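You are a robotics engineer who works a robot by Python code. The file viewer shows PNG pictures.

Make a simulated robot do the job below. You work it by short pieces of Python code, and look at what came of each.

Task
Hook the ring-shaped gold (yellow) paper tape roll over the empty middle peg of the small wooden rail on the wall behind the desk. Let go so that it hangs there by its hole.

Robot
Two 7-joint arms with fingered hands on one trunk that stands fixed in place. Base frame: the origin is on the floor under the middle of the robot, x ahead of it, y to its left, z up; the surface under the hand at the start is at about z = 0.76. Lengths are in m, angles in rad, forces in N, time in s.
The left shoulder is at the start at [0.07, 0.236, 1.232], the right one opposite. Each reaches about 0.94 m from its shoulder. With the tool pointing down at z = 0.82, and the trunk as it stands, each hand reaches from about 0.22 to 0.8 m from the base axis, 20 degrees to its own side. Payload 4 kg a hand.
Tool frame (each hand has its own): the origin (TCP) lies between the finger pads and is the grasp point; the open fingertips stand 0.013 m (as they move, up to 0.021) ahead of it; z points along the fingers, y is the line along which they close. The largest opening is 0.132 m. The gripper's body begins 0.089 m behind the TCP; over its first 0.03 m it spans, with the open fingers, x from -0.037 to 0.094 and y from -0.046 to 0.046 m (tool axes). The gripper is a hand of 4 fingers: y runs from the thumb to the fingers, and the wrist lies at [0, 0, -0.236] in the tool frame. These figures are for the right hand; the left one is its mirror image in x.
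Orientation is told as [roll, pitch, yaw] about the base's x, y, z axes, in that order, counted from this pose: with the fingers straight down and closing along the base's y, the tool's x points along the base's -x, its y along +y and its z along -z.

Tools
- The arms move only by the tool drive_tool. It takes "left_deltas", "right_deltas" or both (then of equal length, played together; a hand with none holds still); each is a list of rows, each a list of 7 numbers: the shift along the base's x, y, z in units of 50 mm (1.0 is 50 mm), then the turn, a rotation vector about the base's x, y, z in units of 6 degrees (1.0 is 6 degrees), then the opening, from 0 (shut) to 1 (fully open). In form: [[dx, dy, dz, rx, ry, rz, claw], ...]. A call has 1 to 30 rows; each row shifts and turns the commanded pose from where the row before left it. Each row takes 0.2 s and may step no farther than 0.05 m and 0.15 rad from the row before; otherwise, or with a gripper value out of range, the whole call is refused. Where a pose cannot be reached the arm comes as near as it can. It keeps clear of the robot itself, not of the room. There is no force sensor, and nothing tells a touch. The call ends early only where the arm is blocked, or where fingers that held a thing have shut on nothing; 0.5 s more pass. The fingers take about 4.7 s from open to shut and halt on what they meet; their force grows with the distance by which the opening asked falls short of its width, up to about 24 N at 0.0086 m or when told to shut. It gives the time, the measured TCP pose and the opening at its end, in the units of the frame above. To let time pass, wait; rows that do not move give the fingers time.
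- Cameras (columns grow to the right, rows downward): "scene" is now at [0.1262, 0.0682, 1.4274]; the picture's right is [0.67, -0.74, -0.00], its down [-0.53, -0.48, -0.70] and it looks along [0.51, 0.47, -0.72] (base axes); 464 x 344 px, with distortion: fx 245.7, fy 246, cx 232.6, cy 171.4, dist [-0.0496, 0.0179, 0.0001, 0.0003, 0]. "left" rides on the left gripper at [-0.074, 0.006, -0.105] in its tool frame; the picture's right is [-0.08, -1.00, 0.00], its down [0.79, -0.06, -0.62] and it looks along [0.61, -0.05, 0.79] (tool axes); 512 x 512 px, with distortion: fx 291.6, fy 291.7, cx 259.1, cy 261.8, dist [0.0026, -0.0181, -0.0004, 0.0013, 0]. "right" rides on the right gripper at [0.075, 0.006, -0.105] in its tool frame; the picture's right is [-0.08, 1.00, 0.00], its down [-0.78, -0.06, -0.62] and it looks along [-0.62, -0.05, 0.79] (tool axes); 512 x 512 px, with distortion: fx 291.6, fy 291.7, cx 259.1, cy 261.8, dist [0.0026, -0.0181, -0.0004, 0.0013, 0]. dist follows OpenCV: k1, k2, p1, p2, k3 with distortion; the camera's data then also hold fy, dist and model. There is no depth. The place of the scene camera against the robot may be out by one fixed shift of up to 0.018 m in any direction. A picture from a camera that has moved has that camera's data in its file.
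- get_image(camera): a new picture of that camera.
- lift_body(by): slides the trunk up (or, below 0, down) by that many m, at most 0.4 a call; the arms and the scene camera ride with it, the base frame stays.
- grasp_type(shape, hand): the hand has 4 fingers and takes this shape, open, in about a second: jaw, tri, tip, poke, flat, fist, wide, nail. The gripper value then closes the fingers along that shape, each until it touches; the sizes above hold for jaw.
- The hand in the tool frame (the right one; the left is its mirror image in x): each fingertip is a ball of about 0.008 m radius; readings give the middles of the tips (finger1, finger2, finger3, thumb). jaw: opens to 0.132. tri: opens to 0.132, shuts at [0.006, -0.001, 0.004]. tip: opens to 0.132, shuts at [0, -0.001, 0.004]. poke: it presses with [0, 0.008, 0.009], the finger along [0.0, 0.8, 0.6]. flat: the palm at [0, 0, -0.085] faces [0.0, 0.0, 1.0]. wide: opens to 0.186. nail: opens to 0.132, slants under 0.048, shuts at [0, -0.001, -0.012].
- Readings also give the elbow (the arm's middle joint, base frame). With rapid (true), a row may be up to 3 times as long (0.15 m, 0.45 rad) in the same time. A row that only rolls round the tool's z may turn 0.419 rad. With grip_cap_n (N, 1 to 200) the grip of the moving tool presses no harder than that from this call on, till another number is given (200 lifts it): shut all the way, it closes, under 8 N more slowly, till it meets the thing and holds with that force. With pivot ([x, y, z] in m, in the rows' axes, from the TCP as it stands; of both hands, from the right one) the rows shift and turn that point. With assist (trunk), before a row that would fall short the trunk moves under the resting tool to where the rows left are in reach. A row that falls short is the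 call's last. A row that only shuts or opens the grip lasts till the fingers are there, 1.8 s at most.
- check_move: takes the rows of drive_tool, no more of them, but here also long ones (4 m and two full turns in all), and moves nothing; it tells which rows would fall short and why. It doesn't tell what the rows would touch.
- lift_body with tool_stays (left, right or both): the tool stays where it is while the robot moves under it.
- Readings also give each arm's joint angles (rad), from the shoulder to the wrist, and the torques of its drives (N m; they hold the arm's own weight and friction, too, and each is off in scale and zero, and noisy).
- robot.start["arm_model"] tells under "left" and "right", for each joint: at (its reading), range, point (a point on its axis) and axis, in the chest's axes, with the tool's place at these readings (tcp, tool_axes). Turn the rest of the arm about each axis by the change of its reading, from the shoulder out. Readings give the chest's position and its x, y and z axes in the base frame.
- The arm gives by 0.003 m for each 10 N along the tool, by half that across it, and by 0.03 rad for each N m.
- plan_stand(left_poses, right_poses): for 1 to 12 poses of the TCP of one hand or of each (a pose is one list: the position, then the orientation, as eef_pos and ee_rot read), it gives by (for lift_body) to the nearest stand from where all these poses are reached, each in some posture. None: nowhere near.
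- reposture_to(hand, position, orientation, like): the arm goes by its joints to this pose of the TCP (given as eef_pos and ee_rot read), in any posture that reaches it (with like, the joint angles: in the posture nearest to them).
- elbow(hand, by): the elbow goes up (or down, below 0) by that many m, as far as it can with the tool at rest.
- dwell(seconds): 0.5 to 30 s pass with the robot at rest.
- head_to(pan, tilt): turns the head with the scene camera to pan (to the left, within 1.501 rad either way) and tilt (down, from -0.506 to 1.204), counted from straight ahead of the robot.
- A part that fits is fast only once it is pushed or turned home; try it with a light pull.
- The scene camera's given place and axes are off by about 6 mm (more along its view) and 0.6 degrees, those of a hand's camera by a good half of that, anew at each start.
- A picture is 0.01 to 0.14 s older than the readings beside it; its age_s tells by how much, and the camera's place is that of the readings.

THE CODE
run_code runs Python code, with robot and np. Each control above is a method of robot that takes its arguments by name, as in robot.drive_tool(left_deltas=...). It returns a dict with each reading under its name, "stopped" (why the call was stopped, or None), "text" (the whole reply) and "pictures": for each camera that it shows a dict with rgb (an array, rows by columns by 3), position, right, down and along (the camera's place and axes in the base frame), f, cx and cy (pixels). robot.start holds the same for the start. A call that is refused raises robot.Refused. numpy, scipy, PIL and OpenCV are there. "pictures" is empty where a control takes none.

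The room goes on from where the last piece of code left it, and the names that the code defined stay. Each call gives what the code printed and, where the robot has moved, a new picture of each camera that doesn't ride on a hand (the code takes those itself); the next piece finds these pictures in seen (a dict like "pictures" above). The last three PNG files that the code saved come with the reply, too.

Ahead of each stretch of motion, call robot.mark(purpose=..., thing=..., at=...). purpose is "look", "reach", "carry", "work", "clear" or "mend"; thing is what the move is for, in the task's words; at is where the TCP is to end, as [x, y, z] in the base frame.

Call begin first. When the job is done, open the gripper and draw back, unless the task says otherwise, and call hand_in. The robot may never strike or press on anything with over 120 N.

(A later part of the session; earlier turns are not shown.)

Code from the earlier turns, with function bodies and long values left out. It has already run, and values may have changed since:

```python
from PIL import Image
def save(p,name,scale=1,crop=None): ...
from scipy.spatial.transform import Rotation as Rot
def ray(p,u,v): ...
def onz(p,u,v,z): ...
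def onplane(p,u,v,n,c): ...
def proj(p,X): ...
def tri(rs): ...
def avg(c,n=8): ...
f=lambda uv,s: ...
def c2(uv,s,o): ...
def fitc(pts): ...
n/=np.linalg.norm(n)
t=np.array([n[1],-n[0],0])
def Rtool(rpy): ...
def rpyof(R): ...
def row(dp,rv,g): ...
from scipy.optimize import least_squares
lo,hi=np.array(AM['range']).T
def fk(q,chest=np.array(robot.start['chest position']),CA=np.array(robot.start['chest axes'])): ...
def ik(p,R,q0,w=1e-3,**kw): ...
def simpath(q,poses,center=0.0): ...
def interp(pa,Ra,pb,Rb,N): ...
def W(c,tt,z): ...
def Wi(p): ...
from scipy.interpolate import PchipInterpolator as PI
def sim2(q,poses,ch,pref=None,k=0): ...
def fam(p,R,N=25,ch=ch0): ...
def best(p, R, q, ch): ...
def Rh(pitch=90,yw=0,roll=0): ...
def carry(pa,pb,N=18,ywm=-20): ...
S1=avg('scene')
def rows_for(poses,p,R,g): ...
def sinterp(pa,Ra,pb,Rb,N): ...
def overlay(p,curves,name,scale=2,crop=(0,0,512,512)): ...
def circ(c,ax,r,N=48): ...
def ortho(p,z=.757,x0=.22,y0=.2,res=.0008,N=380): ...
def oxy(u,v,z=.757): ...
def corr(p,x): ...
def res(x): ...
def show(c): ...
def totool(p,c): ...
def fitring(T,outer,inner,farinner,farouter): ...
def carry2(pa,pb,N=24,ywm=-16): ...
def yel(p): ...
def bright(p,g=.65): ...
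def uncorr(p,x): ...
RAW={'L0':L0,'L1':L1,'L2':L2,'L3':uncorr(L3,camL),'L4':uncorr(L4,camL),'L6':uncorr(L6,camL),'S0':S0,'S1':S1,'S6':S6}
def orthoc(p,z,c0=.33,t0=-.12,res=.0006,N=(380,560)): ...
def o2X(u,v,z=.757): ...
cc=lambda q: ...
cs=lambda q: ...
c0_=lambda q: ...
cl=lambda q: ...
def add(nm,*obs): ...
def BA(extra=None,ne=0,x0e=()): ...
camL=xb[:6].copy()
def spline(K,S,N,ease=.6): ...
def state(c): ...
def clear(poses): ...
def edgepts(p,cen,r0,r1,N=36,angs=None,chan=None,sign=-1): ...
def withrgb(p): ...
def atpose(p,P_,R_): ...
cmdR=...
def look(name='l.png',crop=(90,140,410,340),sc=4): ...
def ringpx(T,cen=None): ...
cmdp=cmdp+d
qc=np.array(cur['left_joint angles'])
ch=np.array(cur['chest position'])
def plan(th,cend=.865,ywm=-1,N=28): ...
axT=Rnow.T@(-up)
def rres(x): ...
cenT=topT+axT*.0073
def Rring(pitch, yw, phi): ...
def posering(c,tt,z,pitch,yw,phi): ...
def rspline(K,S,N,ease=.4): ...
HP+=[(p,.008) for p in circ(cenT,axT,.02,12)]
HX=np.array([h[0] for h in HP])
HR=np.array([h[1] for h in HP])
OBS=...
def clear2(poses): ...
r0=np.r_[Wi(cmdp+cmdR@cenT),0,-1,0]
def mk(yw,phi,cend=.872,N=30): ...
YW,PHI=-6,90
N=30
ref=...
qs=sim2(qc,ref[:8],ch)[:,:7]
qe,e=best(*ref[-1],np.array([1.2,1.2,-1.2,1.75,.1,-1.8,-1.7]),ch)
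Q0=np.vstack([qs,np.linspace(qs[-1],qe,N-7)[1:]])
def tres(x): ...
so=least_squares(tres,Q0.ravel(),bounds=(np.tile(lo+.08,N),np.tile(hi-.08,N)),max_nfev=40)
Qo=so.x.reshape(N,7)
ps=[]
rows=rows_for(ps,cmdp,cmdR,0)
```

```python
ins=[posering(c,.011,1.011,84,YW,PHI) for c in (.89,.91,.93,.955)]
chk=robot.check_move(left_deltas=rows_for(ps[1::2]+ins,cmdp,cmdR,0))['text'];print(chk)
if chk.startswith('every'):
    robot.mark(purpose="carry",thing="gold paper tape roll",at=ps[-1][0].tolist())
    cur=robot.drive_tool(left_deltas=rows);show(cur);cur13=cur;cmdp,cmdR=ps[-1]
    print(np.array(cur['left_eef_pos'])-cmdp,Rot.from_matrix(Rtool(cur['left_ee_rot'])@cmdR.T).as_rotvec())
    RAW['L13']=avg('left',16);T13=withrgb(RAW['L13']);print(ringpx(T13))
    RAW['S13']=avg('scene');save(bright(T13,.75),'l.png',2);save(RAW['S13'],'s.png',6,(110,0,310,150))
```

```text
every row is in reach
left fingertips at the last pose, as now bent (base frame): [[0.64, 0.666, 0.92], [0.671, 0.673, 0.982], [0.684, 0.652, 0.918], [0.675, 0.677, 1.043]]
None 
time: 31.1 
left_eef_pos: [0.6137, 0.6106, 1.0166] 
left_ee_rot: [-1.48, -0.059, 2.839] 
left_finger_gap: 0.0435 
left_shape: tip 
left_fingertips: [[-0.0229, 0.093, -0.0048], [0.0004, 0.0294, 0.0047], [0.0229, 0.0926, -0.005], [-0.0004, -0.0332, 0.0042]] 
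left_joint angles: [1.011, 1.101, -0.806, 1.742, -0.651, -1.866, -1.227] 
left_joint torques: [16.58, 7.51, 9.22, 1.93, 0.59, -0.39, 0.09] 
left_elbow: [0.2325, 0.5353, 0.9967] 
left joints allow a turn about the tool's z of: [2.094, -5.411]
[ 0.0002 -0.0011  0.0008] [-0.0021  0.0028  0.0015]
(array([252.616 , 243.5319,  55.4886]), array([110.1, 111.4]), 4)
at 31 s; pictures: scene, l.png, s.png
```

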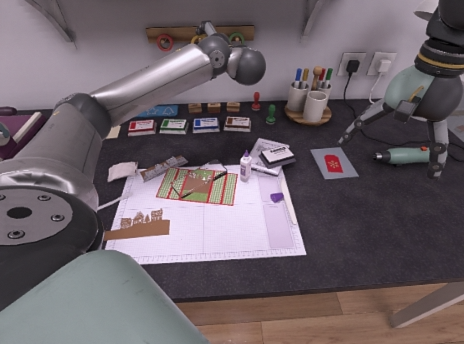

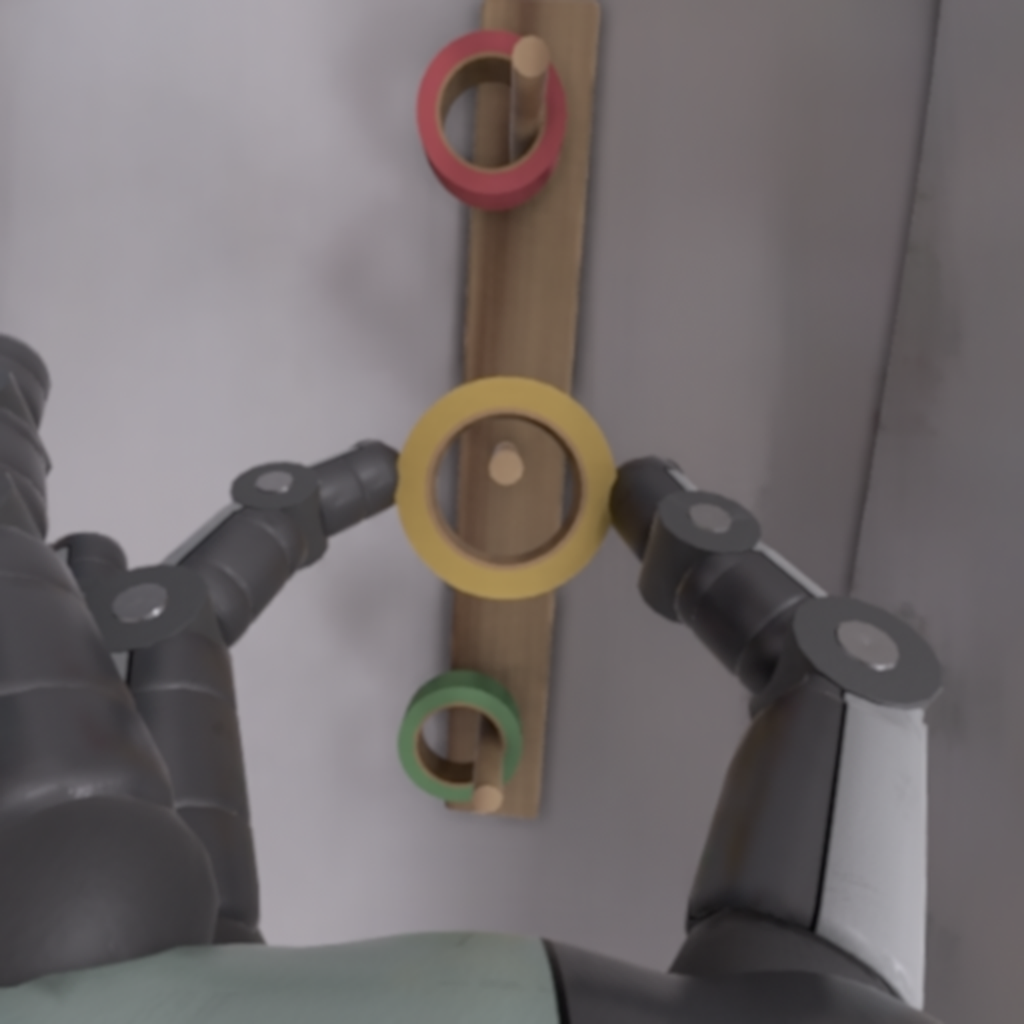

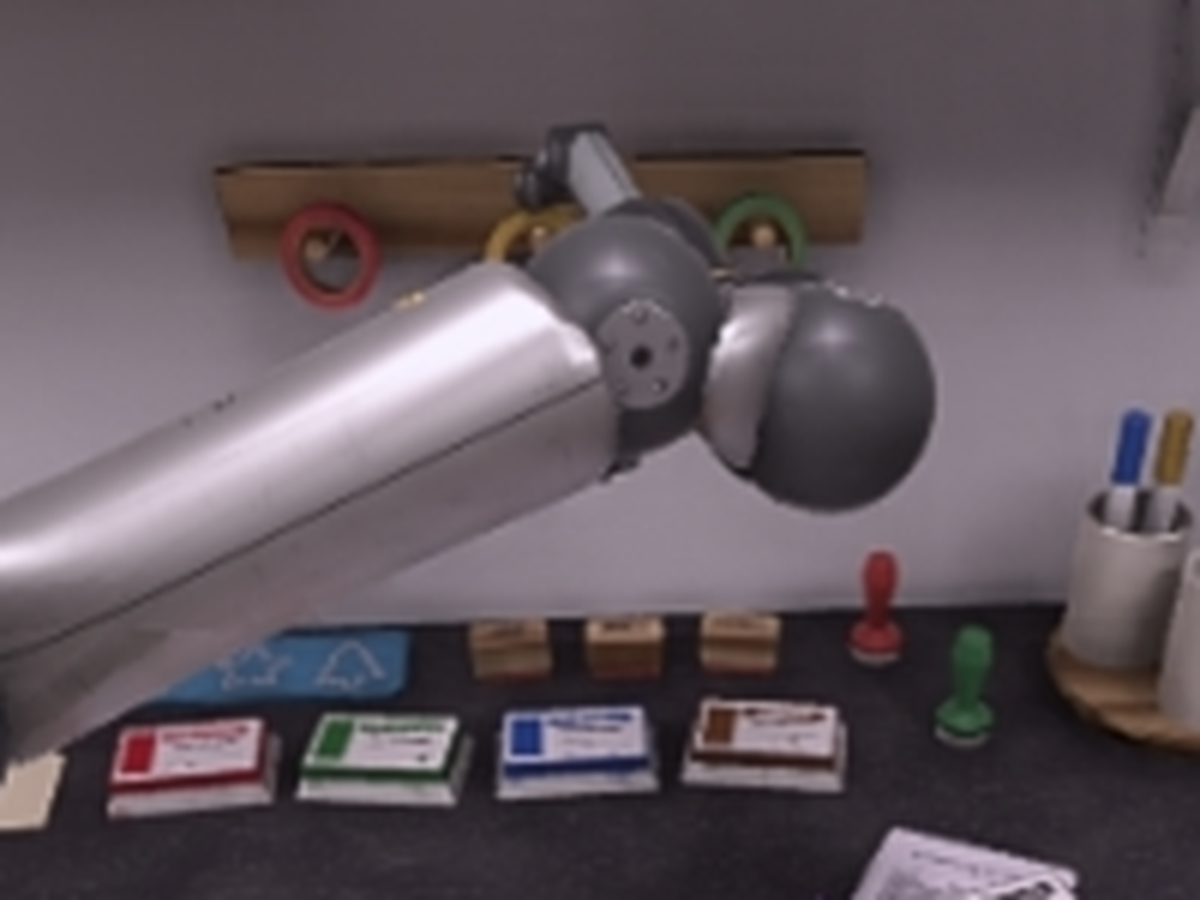

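```python
L13=corr(RAW['L13'],camL);L7=corr(RAW['L7'],camL)
for nm,a,b in [('tipM',cl((347,485)),f((506,467),2)),('tipG',f((784,91),2),f((488,800),2)),('tipR',f((100,75),2),f((531,56),2)),('railBR',f((814,100),2),f((445,811),2)),('rootM',cl((250,197)),f((506,454),2)),('green',f((733,97),2),f((459,742),2)),('red',f((141,84),2),f((491,113),2))]:
    Xp,e=tri([ray(L7,*a),ray(L13,*b)]);print(nm,Wi(Xp),np.round(e,4))
nt=n+.017*t;nt/=np.linalg.norm(nt)
for c in (.905,.915,.925):
    print(c,[Wi(onplane(L13,*f(q,2),nt,c)) for q in [(531,56),(506,467),(488,800)]],[Wi(onplane(L7,*q,nt,c)) for q in [f((100,75),2),cl((347,485)),f((784,91),2)]])
for c in (.975,.985):
    print('root',Wi(onplane(L13,*f((506,454),2),nt,c)),Wi(onplane(L7,*cl((250,197)),nt,c)))
print('shelf underside',Wi(onplane(L13,*f((875,450),2),nt,.997)))
save(bright(T13),'l.png',7,(183,174,323,314))
```

```text
tipM [0.9176 0.0117 1.0113] [0.0008 0.0008]
tipG [0.9172 0.125  1.0111] [0.0001 0.0001]
tipR [ 0.9154 -0.099   1.0127] [0.0007 0.0007]
railBR [0.991  0.1873 0.9834] [0.0003 0.0003]
rootM [0.9909 0.0128 1.0042] [0.0006 0.0006]
green [0.9579 0.1285 0.9943] [0.0009 0.0009]
red [ 0.9528 -0.1013  0.9974] [0.0012 0.0012]
0.905 [array([ 0.9067, -0.095 ,  1.0131]), array([0.905 , 0.0097, 1.0125]), array([0.9032, 0.1146, 1.0124])] [array([ 0.9067, -0.0949,  1.0159]), array([0.9049, 0.0111, 1.0155]), array([0.9031, 0.1166, 1.0156])]
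0.915 [array([ 0.9168, -0.1004,  1.0122]), array([0.915 , 0.0106, 1.0116]), array([0.9131, 0.1219, 1.0115])] [array([ 0.9168, -0.0988,  1.0127]), array([0.9149, 0.0122, 1.0122]), array([0.913 , 0.1225, 1.0124])]
0.925 [array([ 0.9269, -0.1058,  1.0113]), array([0.9249, 0.0116, 1.0106]), array([0.9229, 0.1291, 1.0105])] [array([ 0.9269, -0.1027,  1.0095]), array([0.9249, 0.0132, 1.009 ]), array([0.9229, 0.1285, 1.0091])]
root [0.975  0.011  1.0056] [0.9749 0.0121 1.0085]
root [0.9849 0.0117 1.0047] [0.9849 0.0129 1.0058]
shelf underside [0.9971 0.0014 1.1588]
at 31 s; pictures: l.png
```

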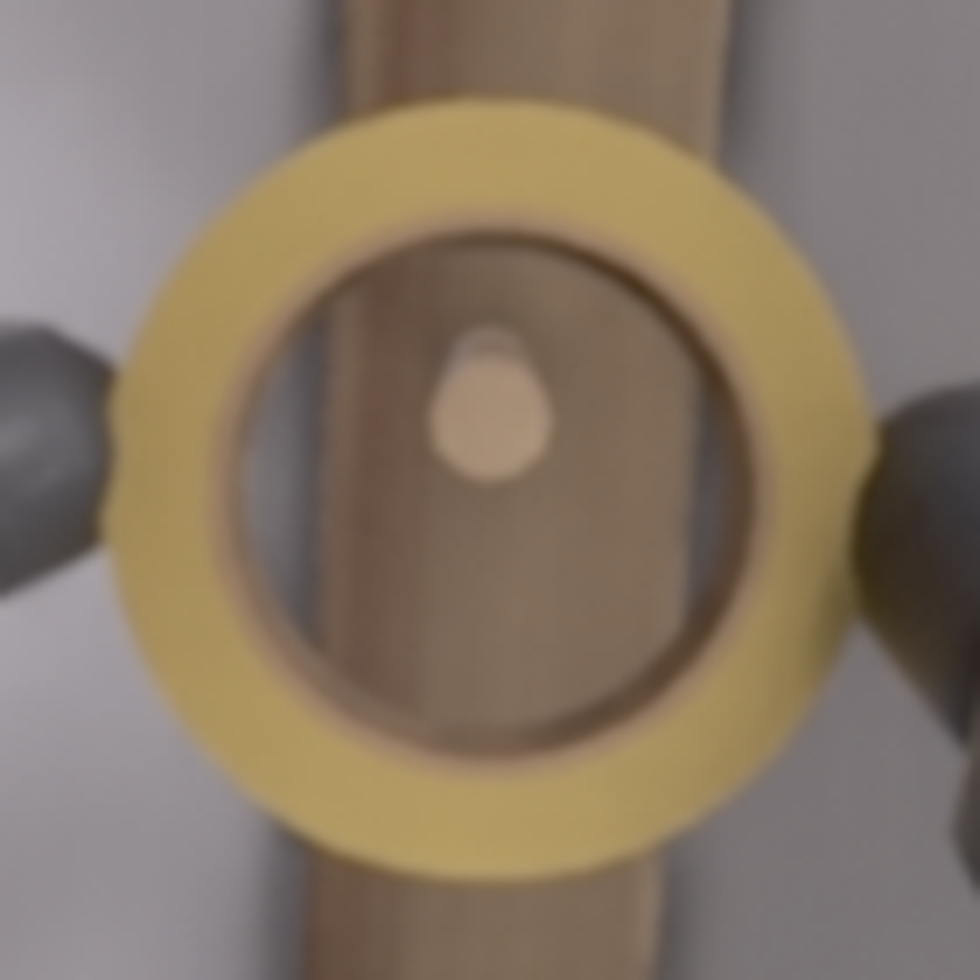

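```python
ps=rspline([[.872,.011,1.016,84,YW,PHI],[.915,.011,1.0112,84,YW,PHI],[.945,.0113,1.0065,84,YW,PHI],[.957,.0115,.999,84,YW,PHI]],[0,.45,.8,1],11,.6)
rows=rows_for(ps,cmdp,cmdR,0);print(clear2(ps))
chk=robot.check_move(left_deltas=rows)['text'];print(chk)
if chk.startswith('every') and clear2(ps)['side']>.015:
    robot.mark(purpose="carry",thing="gold paper tape roll",at=ps[-1][0].tolist())
    cur=robot.drive_tool(left_deltas=rows);show(cur);cmdp,cmdR=ps[-1]
    print(np.array(cur['left_eef_pos'])-cmdp)
    RAW['L14']=avg('left',16);T14=withrgb(RAW['L14']);print(ringpx(T14))
    save(bright(T14,.75),'l.png',2);save(avg('scene'),'s.png',6,(110,0,310,150))
```

```text
{'mid': -0.004, 'side': 0.024, 'glue': 0.138, 'knobs': 0.147, 'wall': 0.032, 'low': 0.106, 'top': 0.058}
every row is in reach
left fingertips at the last pose, as now bent (base frame): [[0.642, 0.667, 0.909], [0.672, 0.674, 0.97], [0.686, 0.653, 0.906], [0.677, 0.678, 1.031]]
None 
time: 33.6 
left_eef_pos: [0.6731, 0.6724, 0.9991] 
left_ee_rot: [-1.477, -0.054, 2.841] 
left_finger_gap: 0.0435 
left_shape: tip 
left_fingertips: [[-0.0229, 0.093, -0.0048], [0.0004, 0.0294, 0.0047], [0.0229, 0.0926, -0.005], [-0.0004, -0.0332, 0.0042]] 
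left_joint angles: [1.395, 1.059, -1.3, 1.386, -0.698, -1.599, -1.021] 
left_joint torques: [19.53, 2.48, 9.39, 0.98, 0.84, -0.53, 0.11] 
left_elbow: [0.264, 0.5225, 1.0416] 
left joints allow a turn about the tool's z of: [2.793, -6.283]
[-0.0001  0.0002  0.0003]
(array([252.6795, 243.5473,  55.4902]), array([110.2, 111.4]), 2)
at 34 s; pictures: scene, l.png, s.png
```

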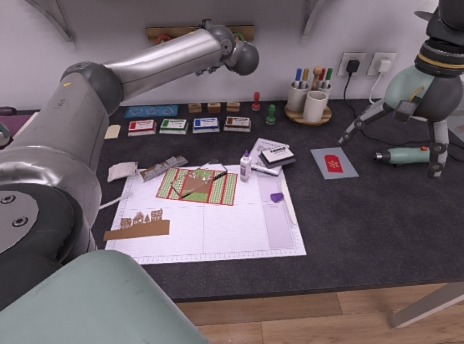

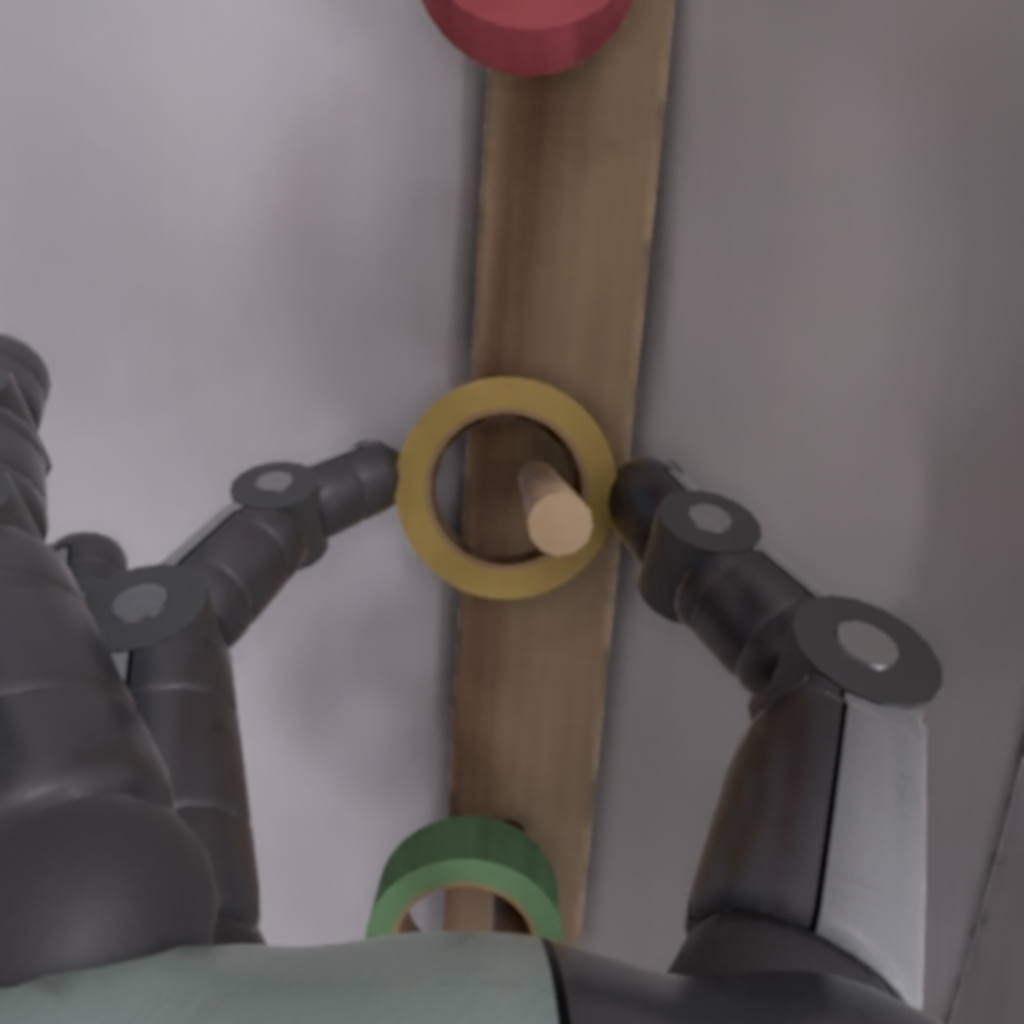

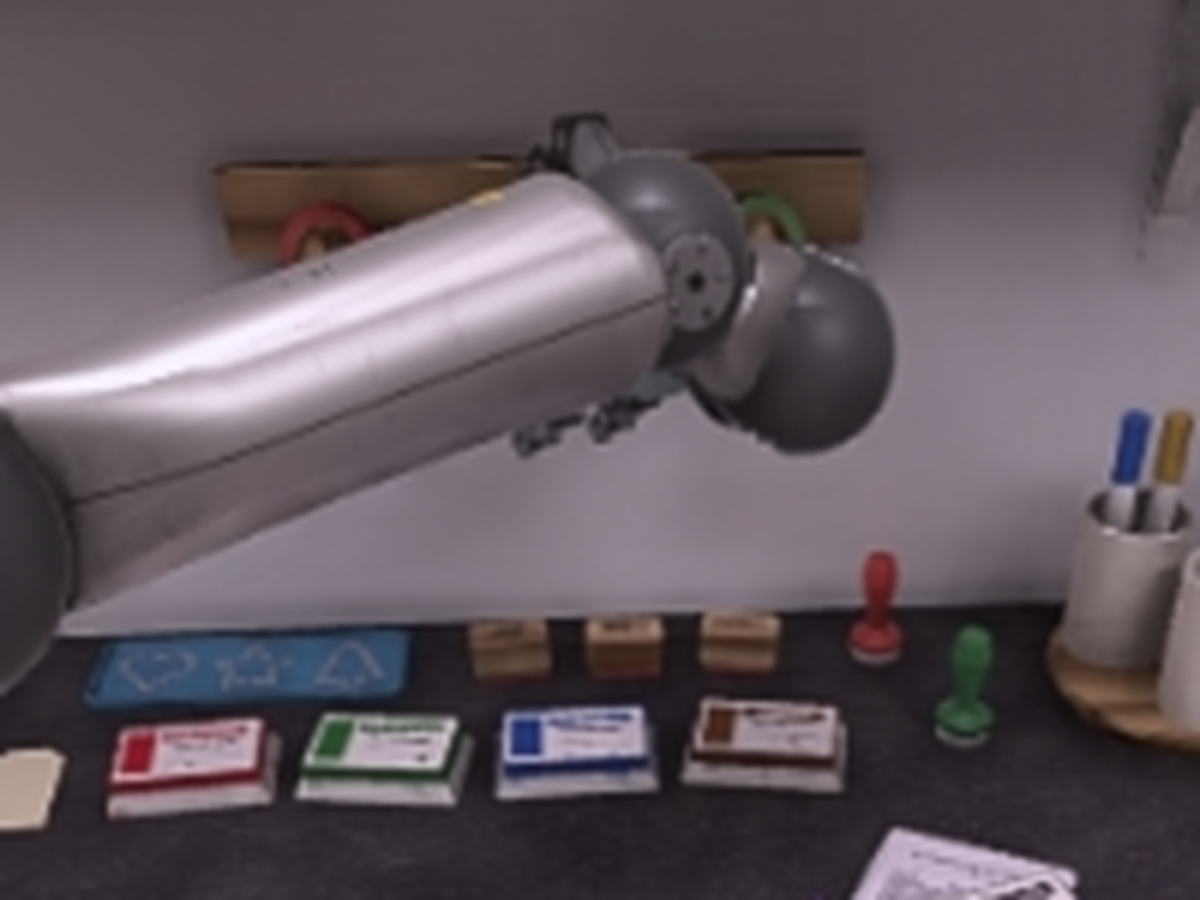

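```python
robot.mark(purpose="clear",thing="gold paper tape roll",at=cmdp.tolist())
cur=robot.drive_tool(left_deltas=[row([0,0,0],[0,0,0],.62)]);show(cur)
T15=withrgb(avg('left'));save(bright(T15,.75),'l.png',2)
ps=rspline([[.957,.0115,.999,84,YW,PHI],[.905,.011,1.0,84,YW-3,PHI],[.85,.005,.99,82,YW-14,PHI],[.79,-.005,.965,78,YW-28,PHI]],[0,.35,.68,1],12,.6)
rows=rows_for(ps,cmdp,cmdR,np.minimum(1,np.linspace(.62,1.15,13)[1:]));print(clear2(ps))
print(robot.check_move(left_deltas=rows)['text']);print(sim2(np.array(cur['left_joint angles']),ps,ch)[1::2].round(2))
```

```text
None 
time: 35.2 
left_eef_pos: [0.6728, 0.6724, 0.9994] 
left_ee_rot: [-1.477, -0.054, 2.841] 
left_finger_gap: 0.0801 
left_shape: tip 
left_fingertips: [[-0.0228, 0.1026, -0.0124], [-0.0001, 0.0481, 0.0051], [0.0233, 0.1006, -0.0095], [0.0002, -0.0493, 0.004]] 
left_joint angles: [1.393, 1.061, -1.299, 1.388, -0.698, -1.597, -1.021] 
left_joint torques: [19.07, 2.19, 9.19, 0.71, 0.81, -0.57, 0.07] 
left_elbow: [0.2621, 0.5249, 1.0452] 
left joints allow a turn about the tool's z of: [2.793, -6.283]
{'mid': -0.004, 'side': 0.029, 'glue': 0.116, 'knobs': 0.147, 'wall': 0.038, 'low': 0.073, 'top': 0.073}
every row is in reach
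left fingertips at the last pose, as now bent (base frame): [[0.497, 0.569, 0.871], [0.536, 0.567, 0.918], [0.532, 0.538, 0.867], [0.556, 0.571, 1.014]]
[[ 1.35  1.07 -1.25  1.44 -0.71 -1.63 -1.02  0.26  0.53  1.04  0.  ]
 [ 1.22  1.12 -1.1   1.58 -0.71 -1.69 -1.06  0.24  0.54  1.02  0.  ]
 [ 1.03  1.2  -0.91  1.78 -0.67 -1.7  -1.13  0.21  0.55  1.01  0.  ]
 [ 0.71  1.32 -0.64  2.   -0.57 -1.61 -1.23  0.16  0.57  1.01  0.  ]
 [ 0.2   1.39 -0.15  2.16 -0.63 -1.5  -1.2   0.11  0.58  1.01  0.  ]
 [-0.07  1.46  0.12  2.24 -0.91 -1.41 -0.9   0.1   0.58  1.03  0.  ]]
at 35 s; pictures: scene, l.png
```

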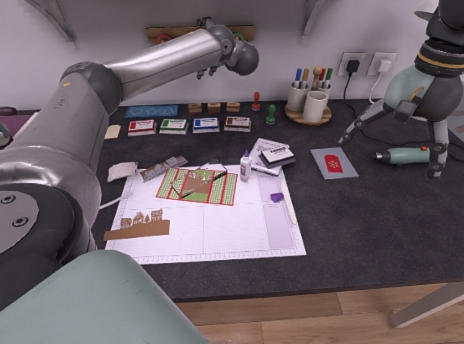

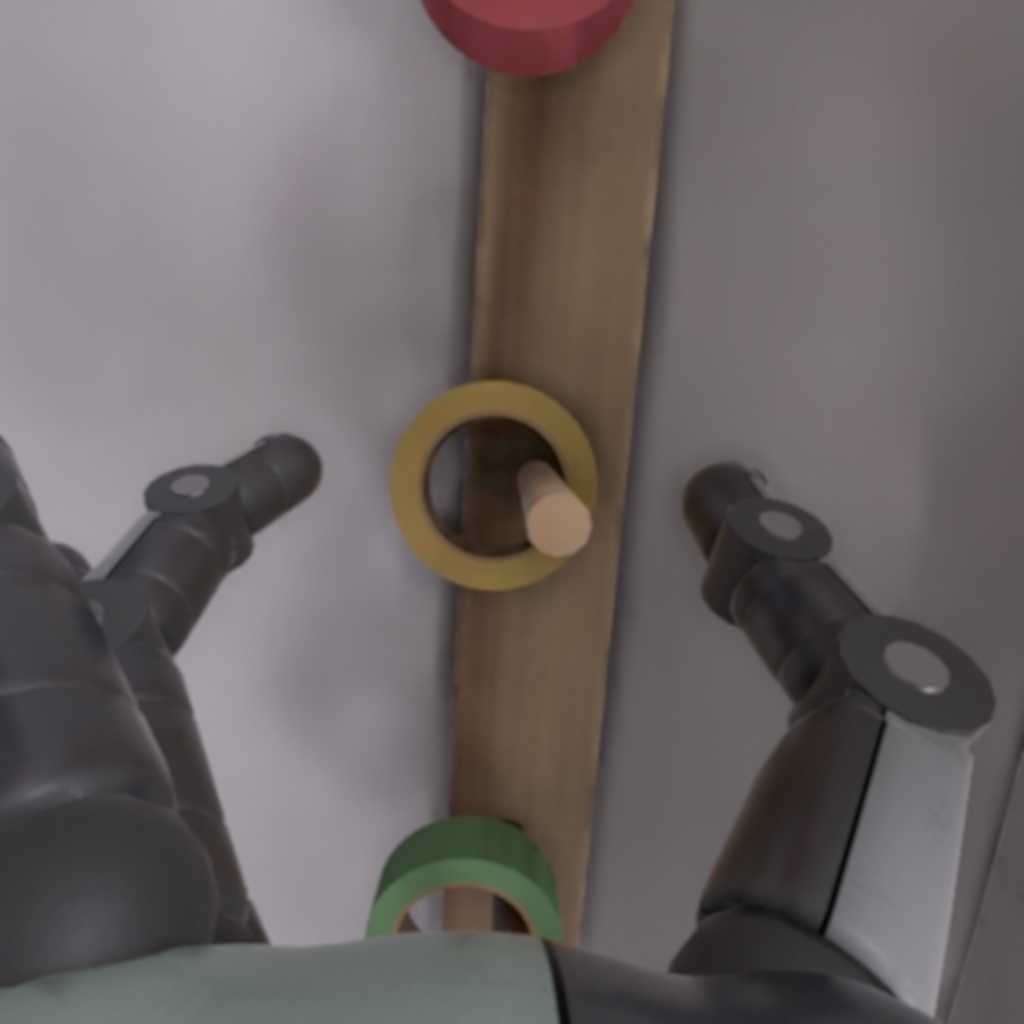

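```python
robot.mark(purpose="clear",thing="gold paper tape roll",at=ps[-1][0].tolist())
cur=robot.drive_tool(left_deltas=rows);show(cur)
T16=withrgb(avg('left'));save(bright(T16,.8),'l.png',2)
S16=avg('scene');save(S16,'s.png',3)
Image.fromarray(np.vstack([np.asarray(p['rgb'])[85:265,55:400] for p in (S1,S16)]).astype(np.uint8)).resize((345*4,360*4),Image.LANCZOS).save('a.png')
```

```text
None 
time: 38.2 
left_eef_pos: [0.5441, 0.5651, 0.9656] 
left_ee_rot: [-1.39, -0.112, 2.343] 
left_finger_gap: 0.1314 
left_shape: tip 
left_fingertips: [[-0.0228, 0.1026, -0.0124], [-0.0002, 0.0735, 0.0063], [0.0229, 0.0995, -0.0098], [0.0001, -0.0754, 0.0032]] 
left_joint angles: [-0.255, 1.414, 0.309, 2.262, -0.773, -1.417, -1.065] 
left_joint torques: [8.62, 13.73, 8.97, 0.42, 0.84, -0.49, 0.06] 
left_elbow: [0.0906, 0.58, 1.0207] 
left joints allow a turn about the tool's z of: [2.443, -5.236]
at 38 s; pictures: scene, l.png, s.png, a.png
```

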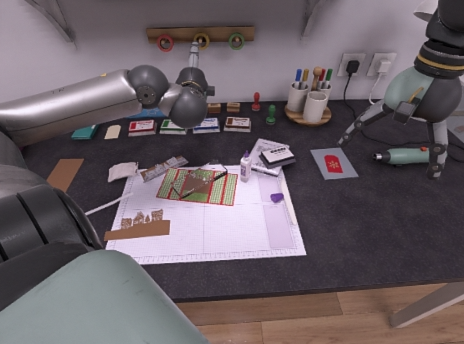

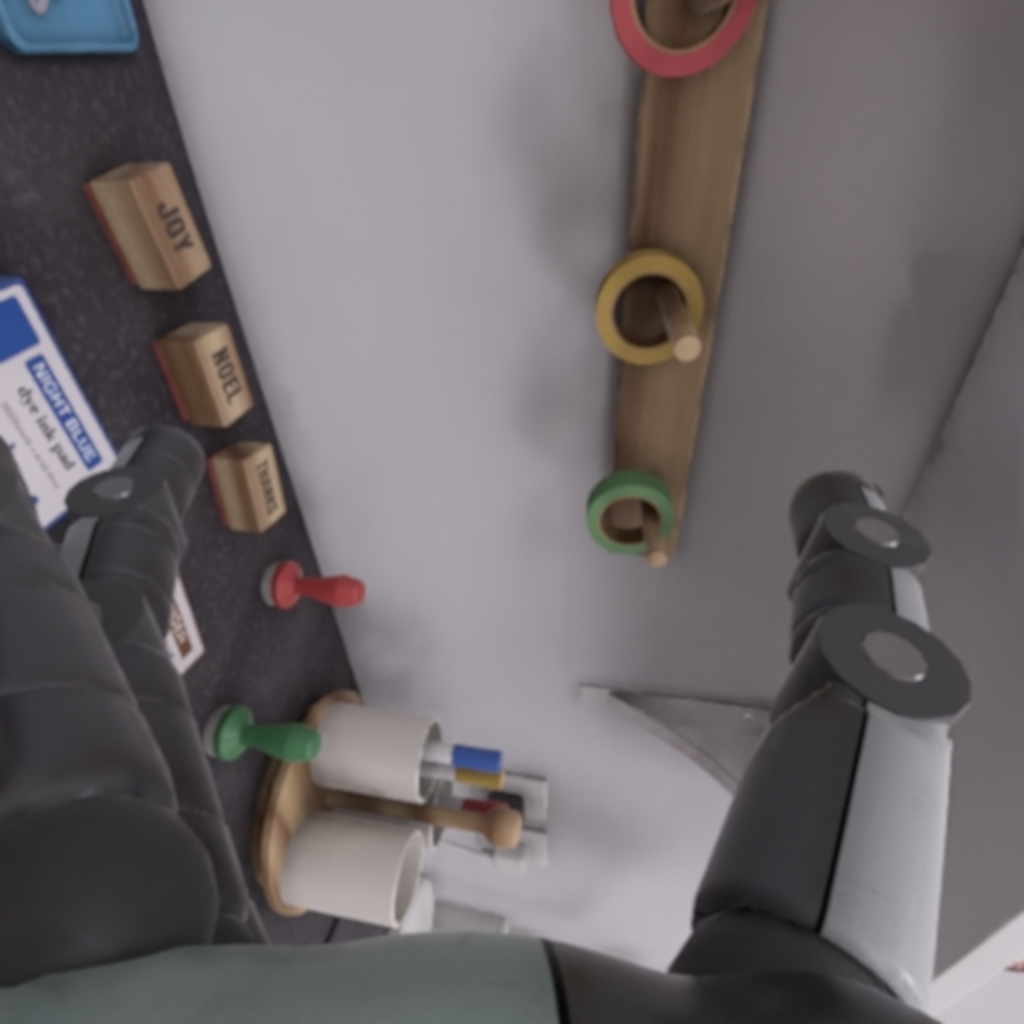

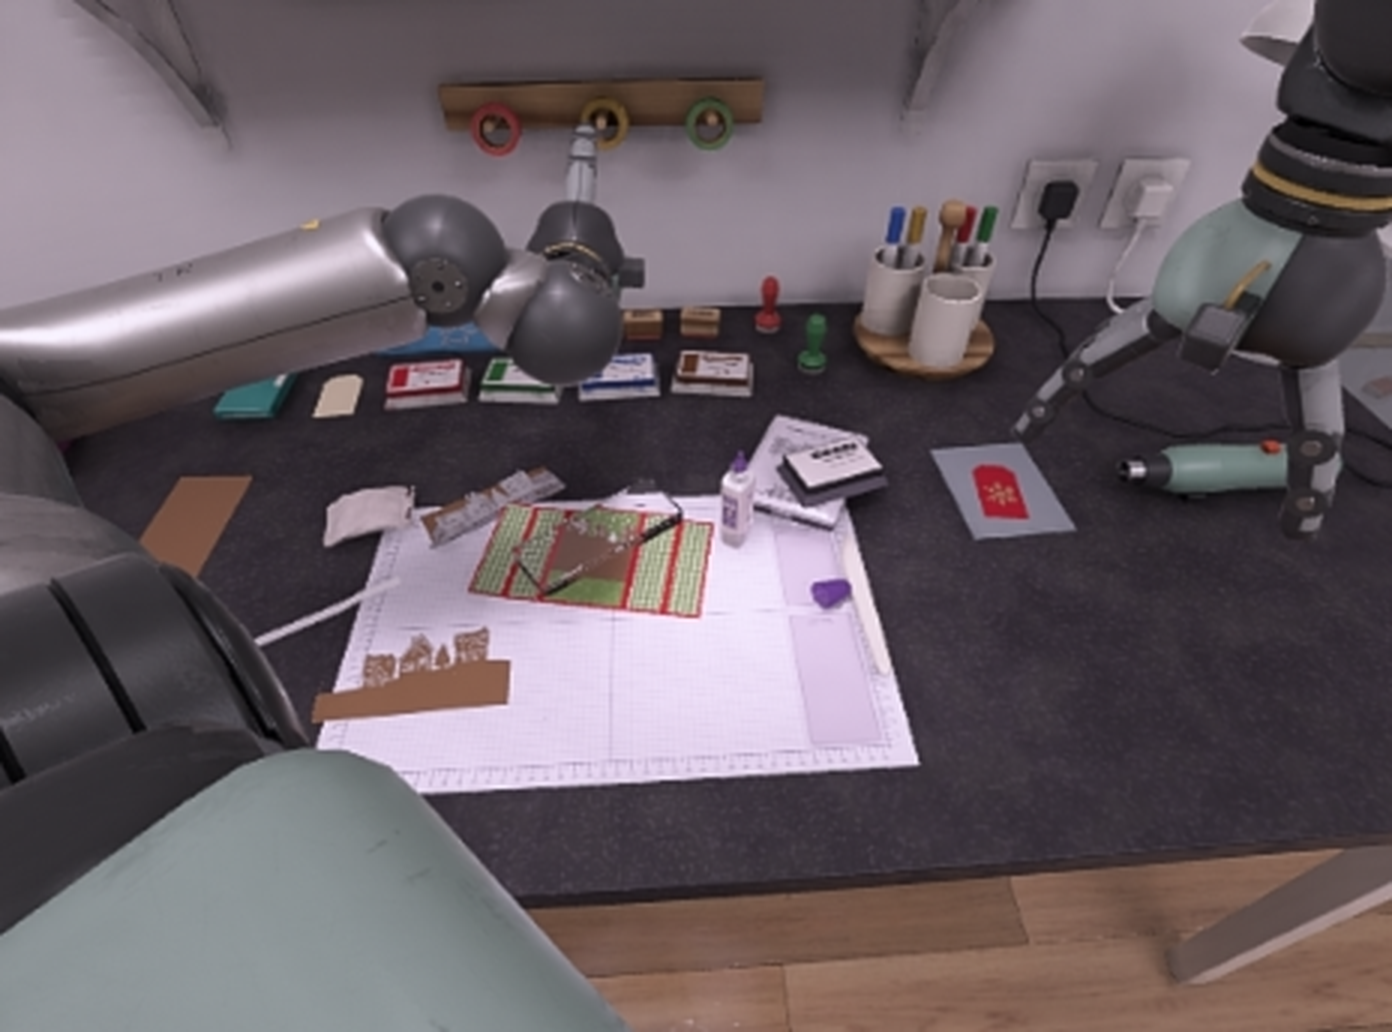

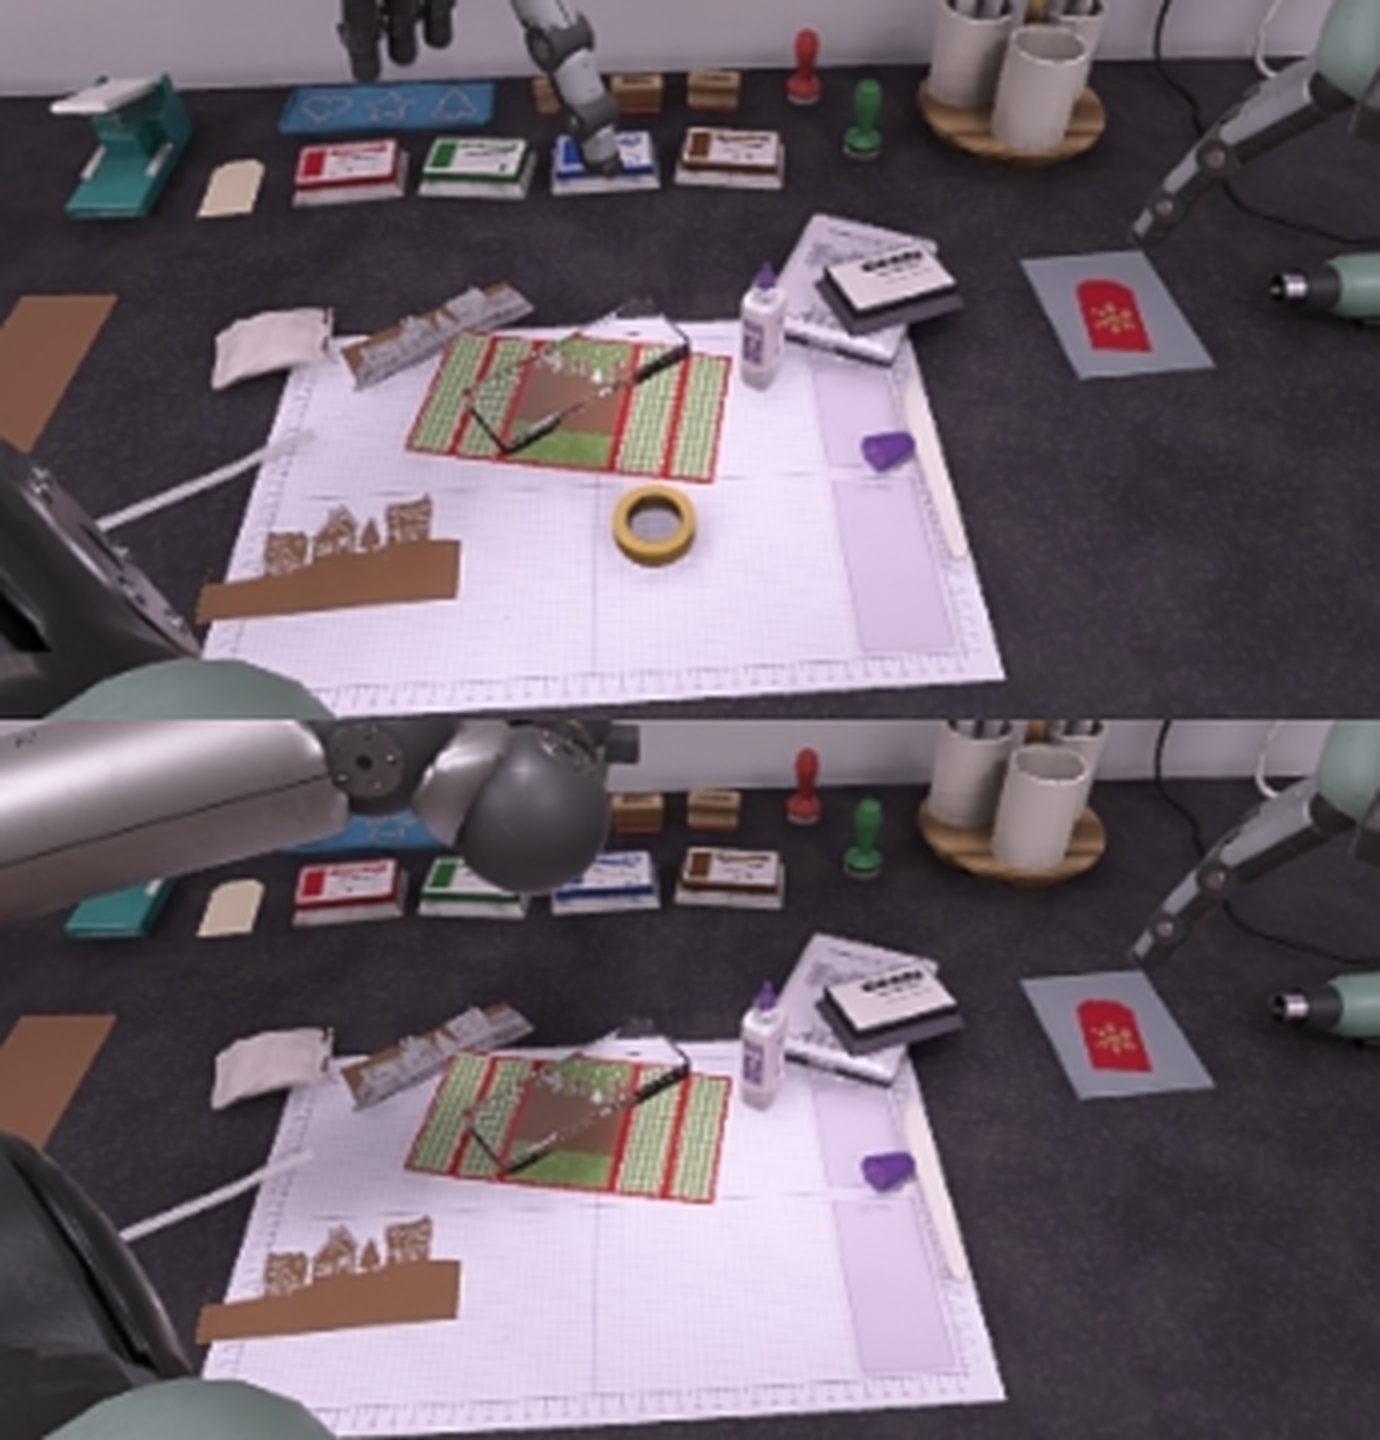

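Request:
hand_in()

```text
Handed in.
```

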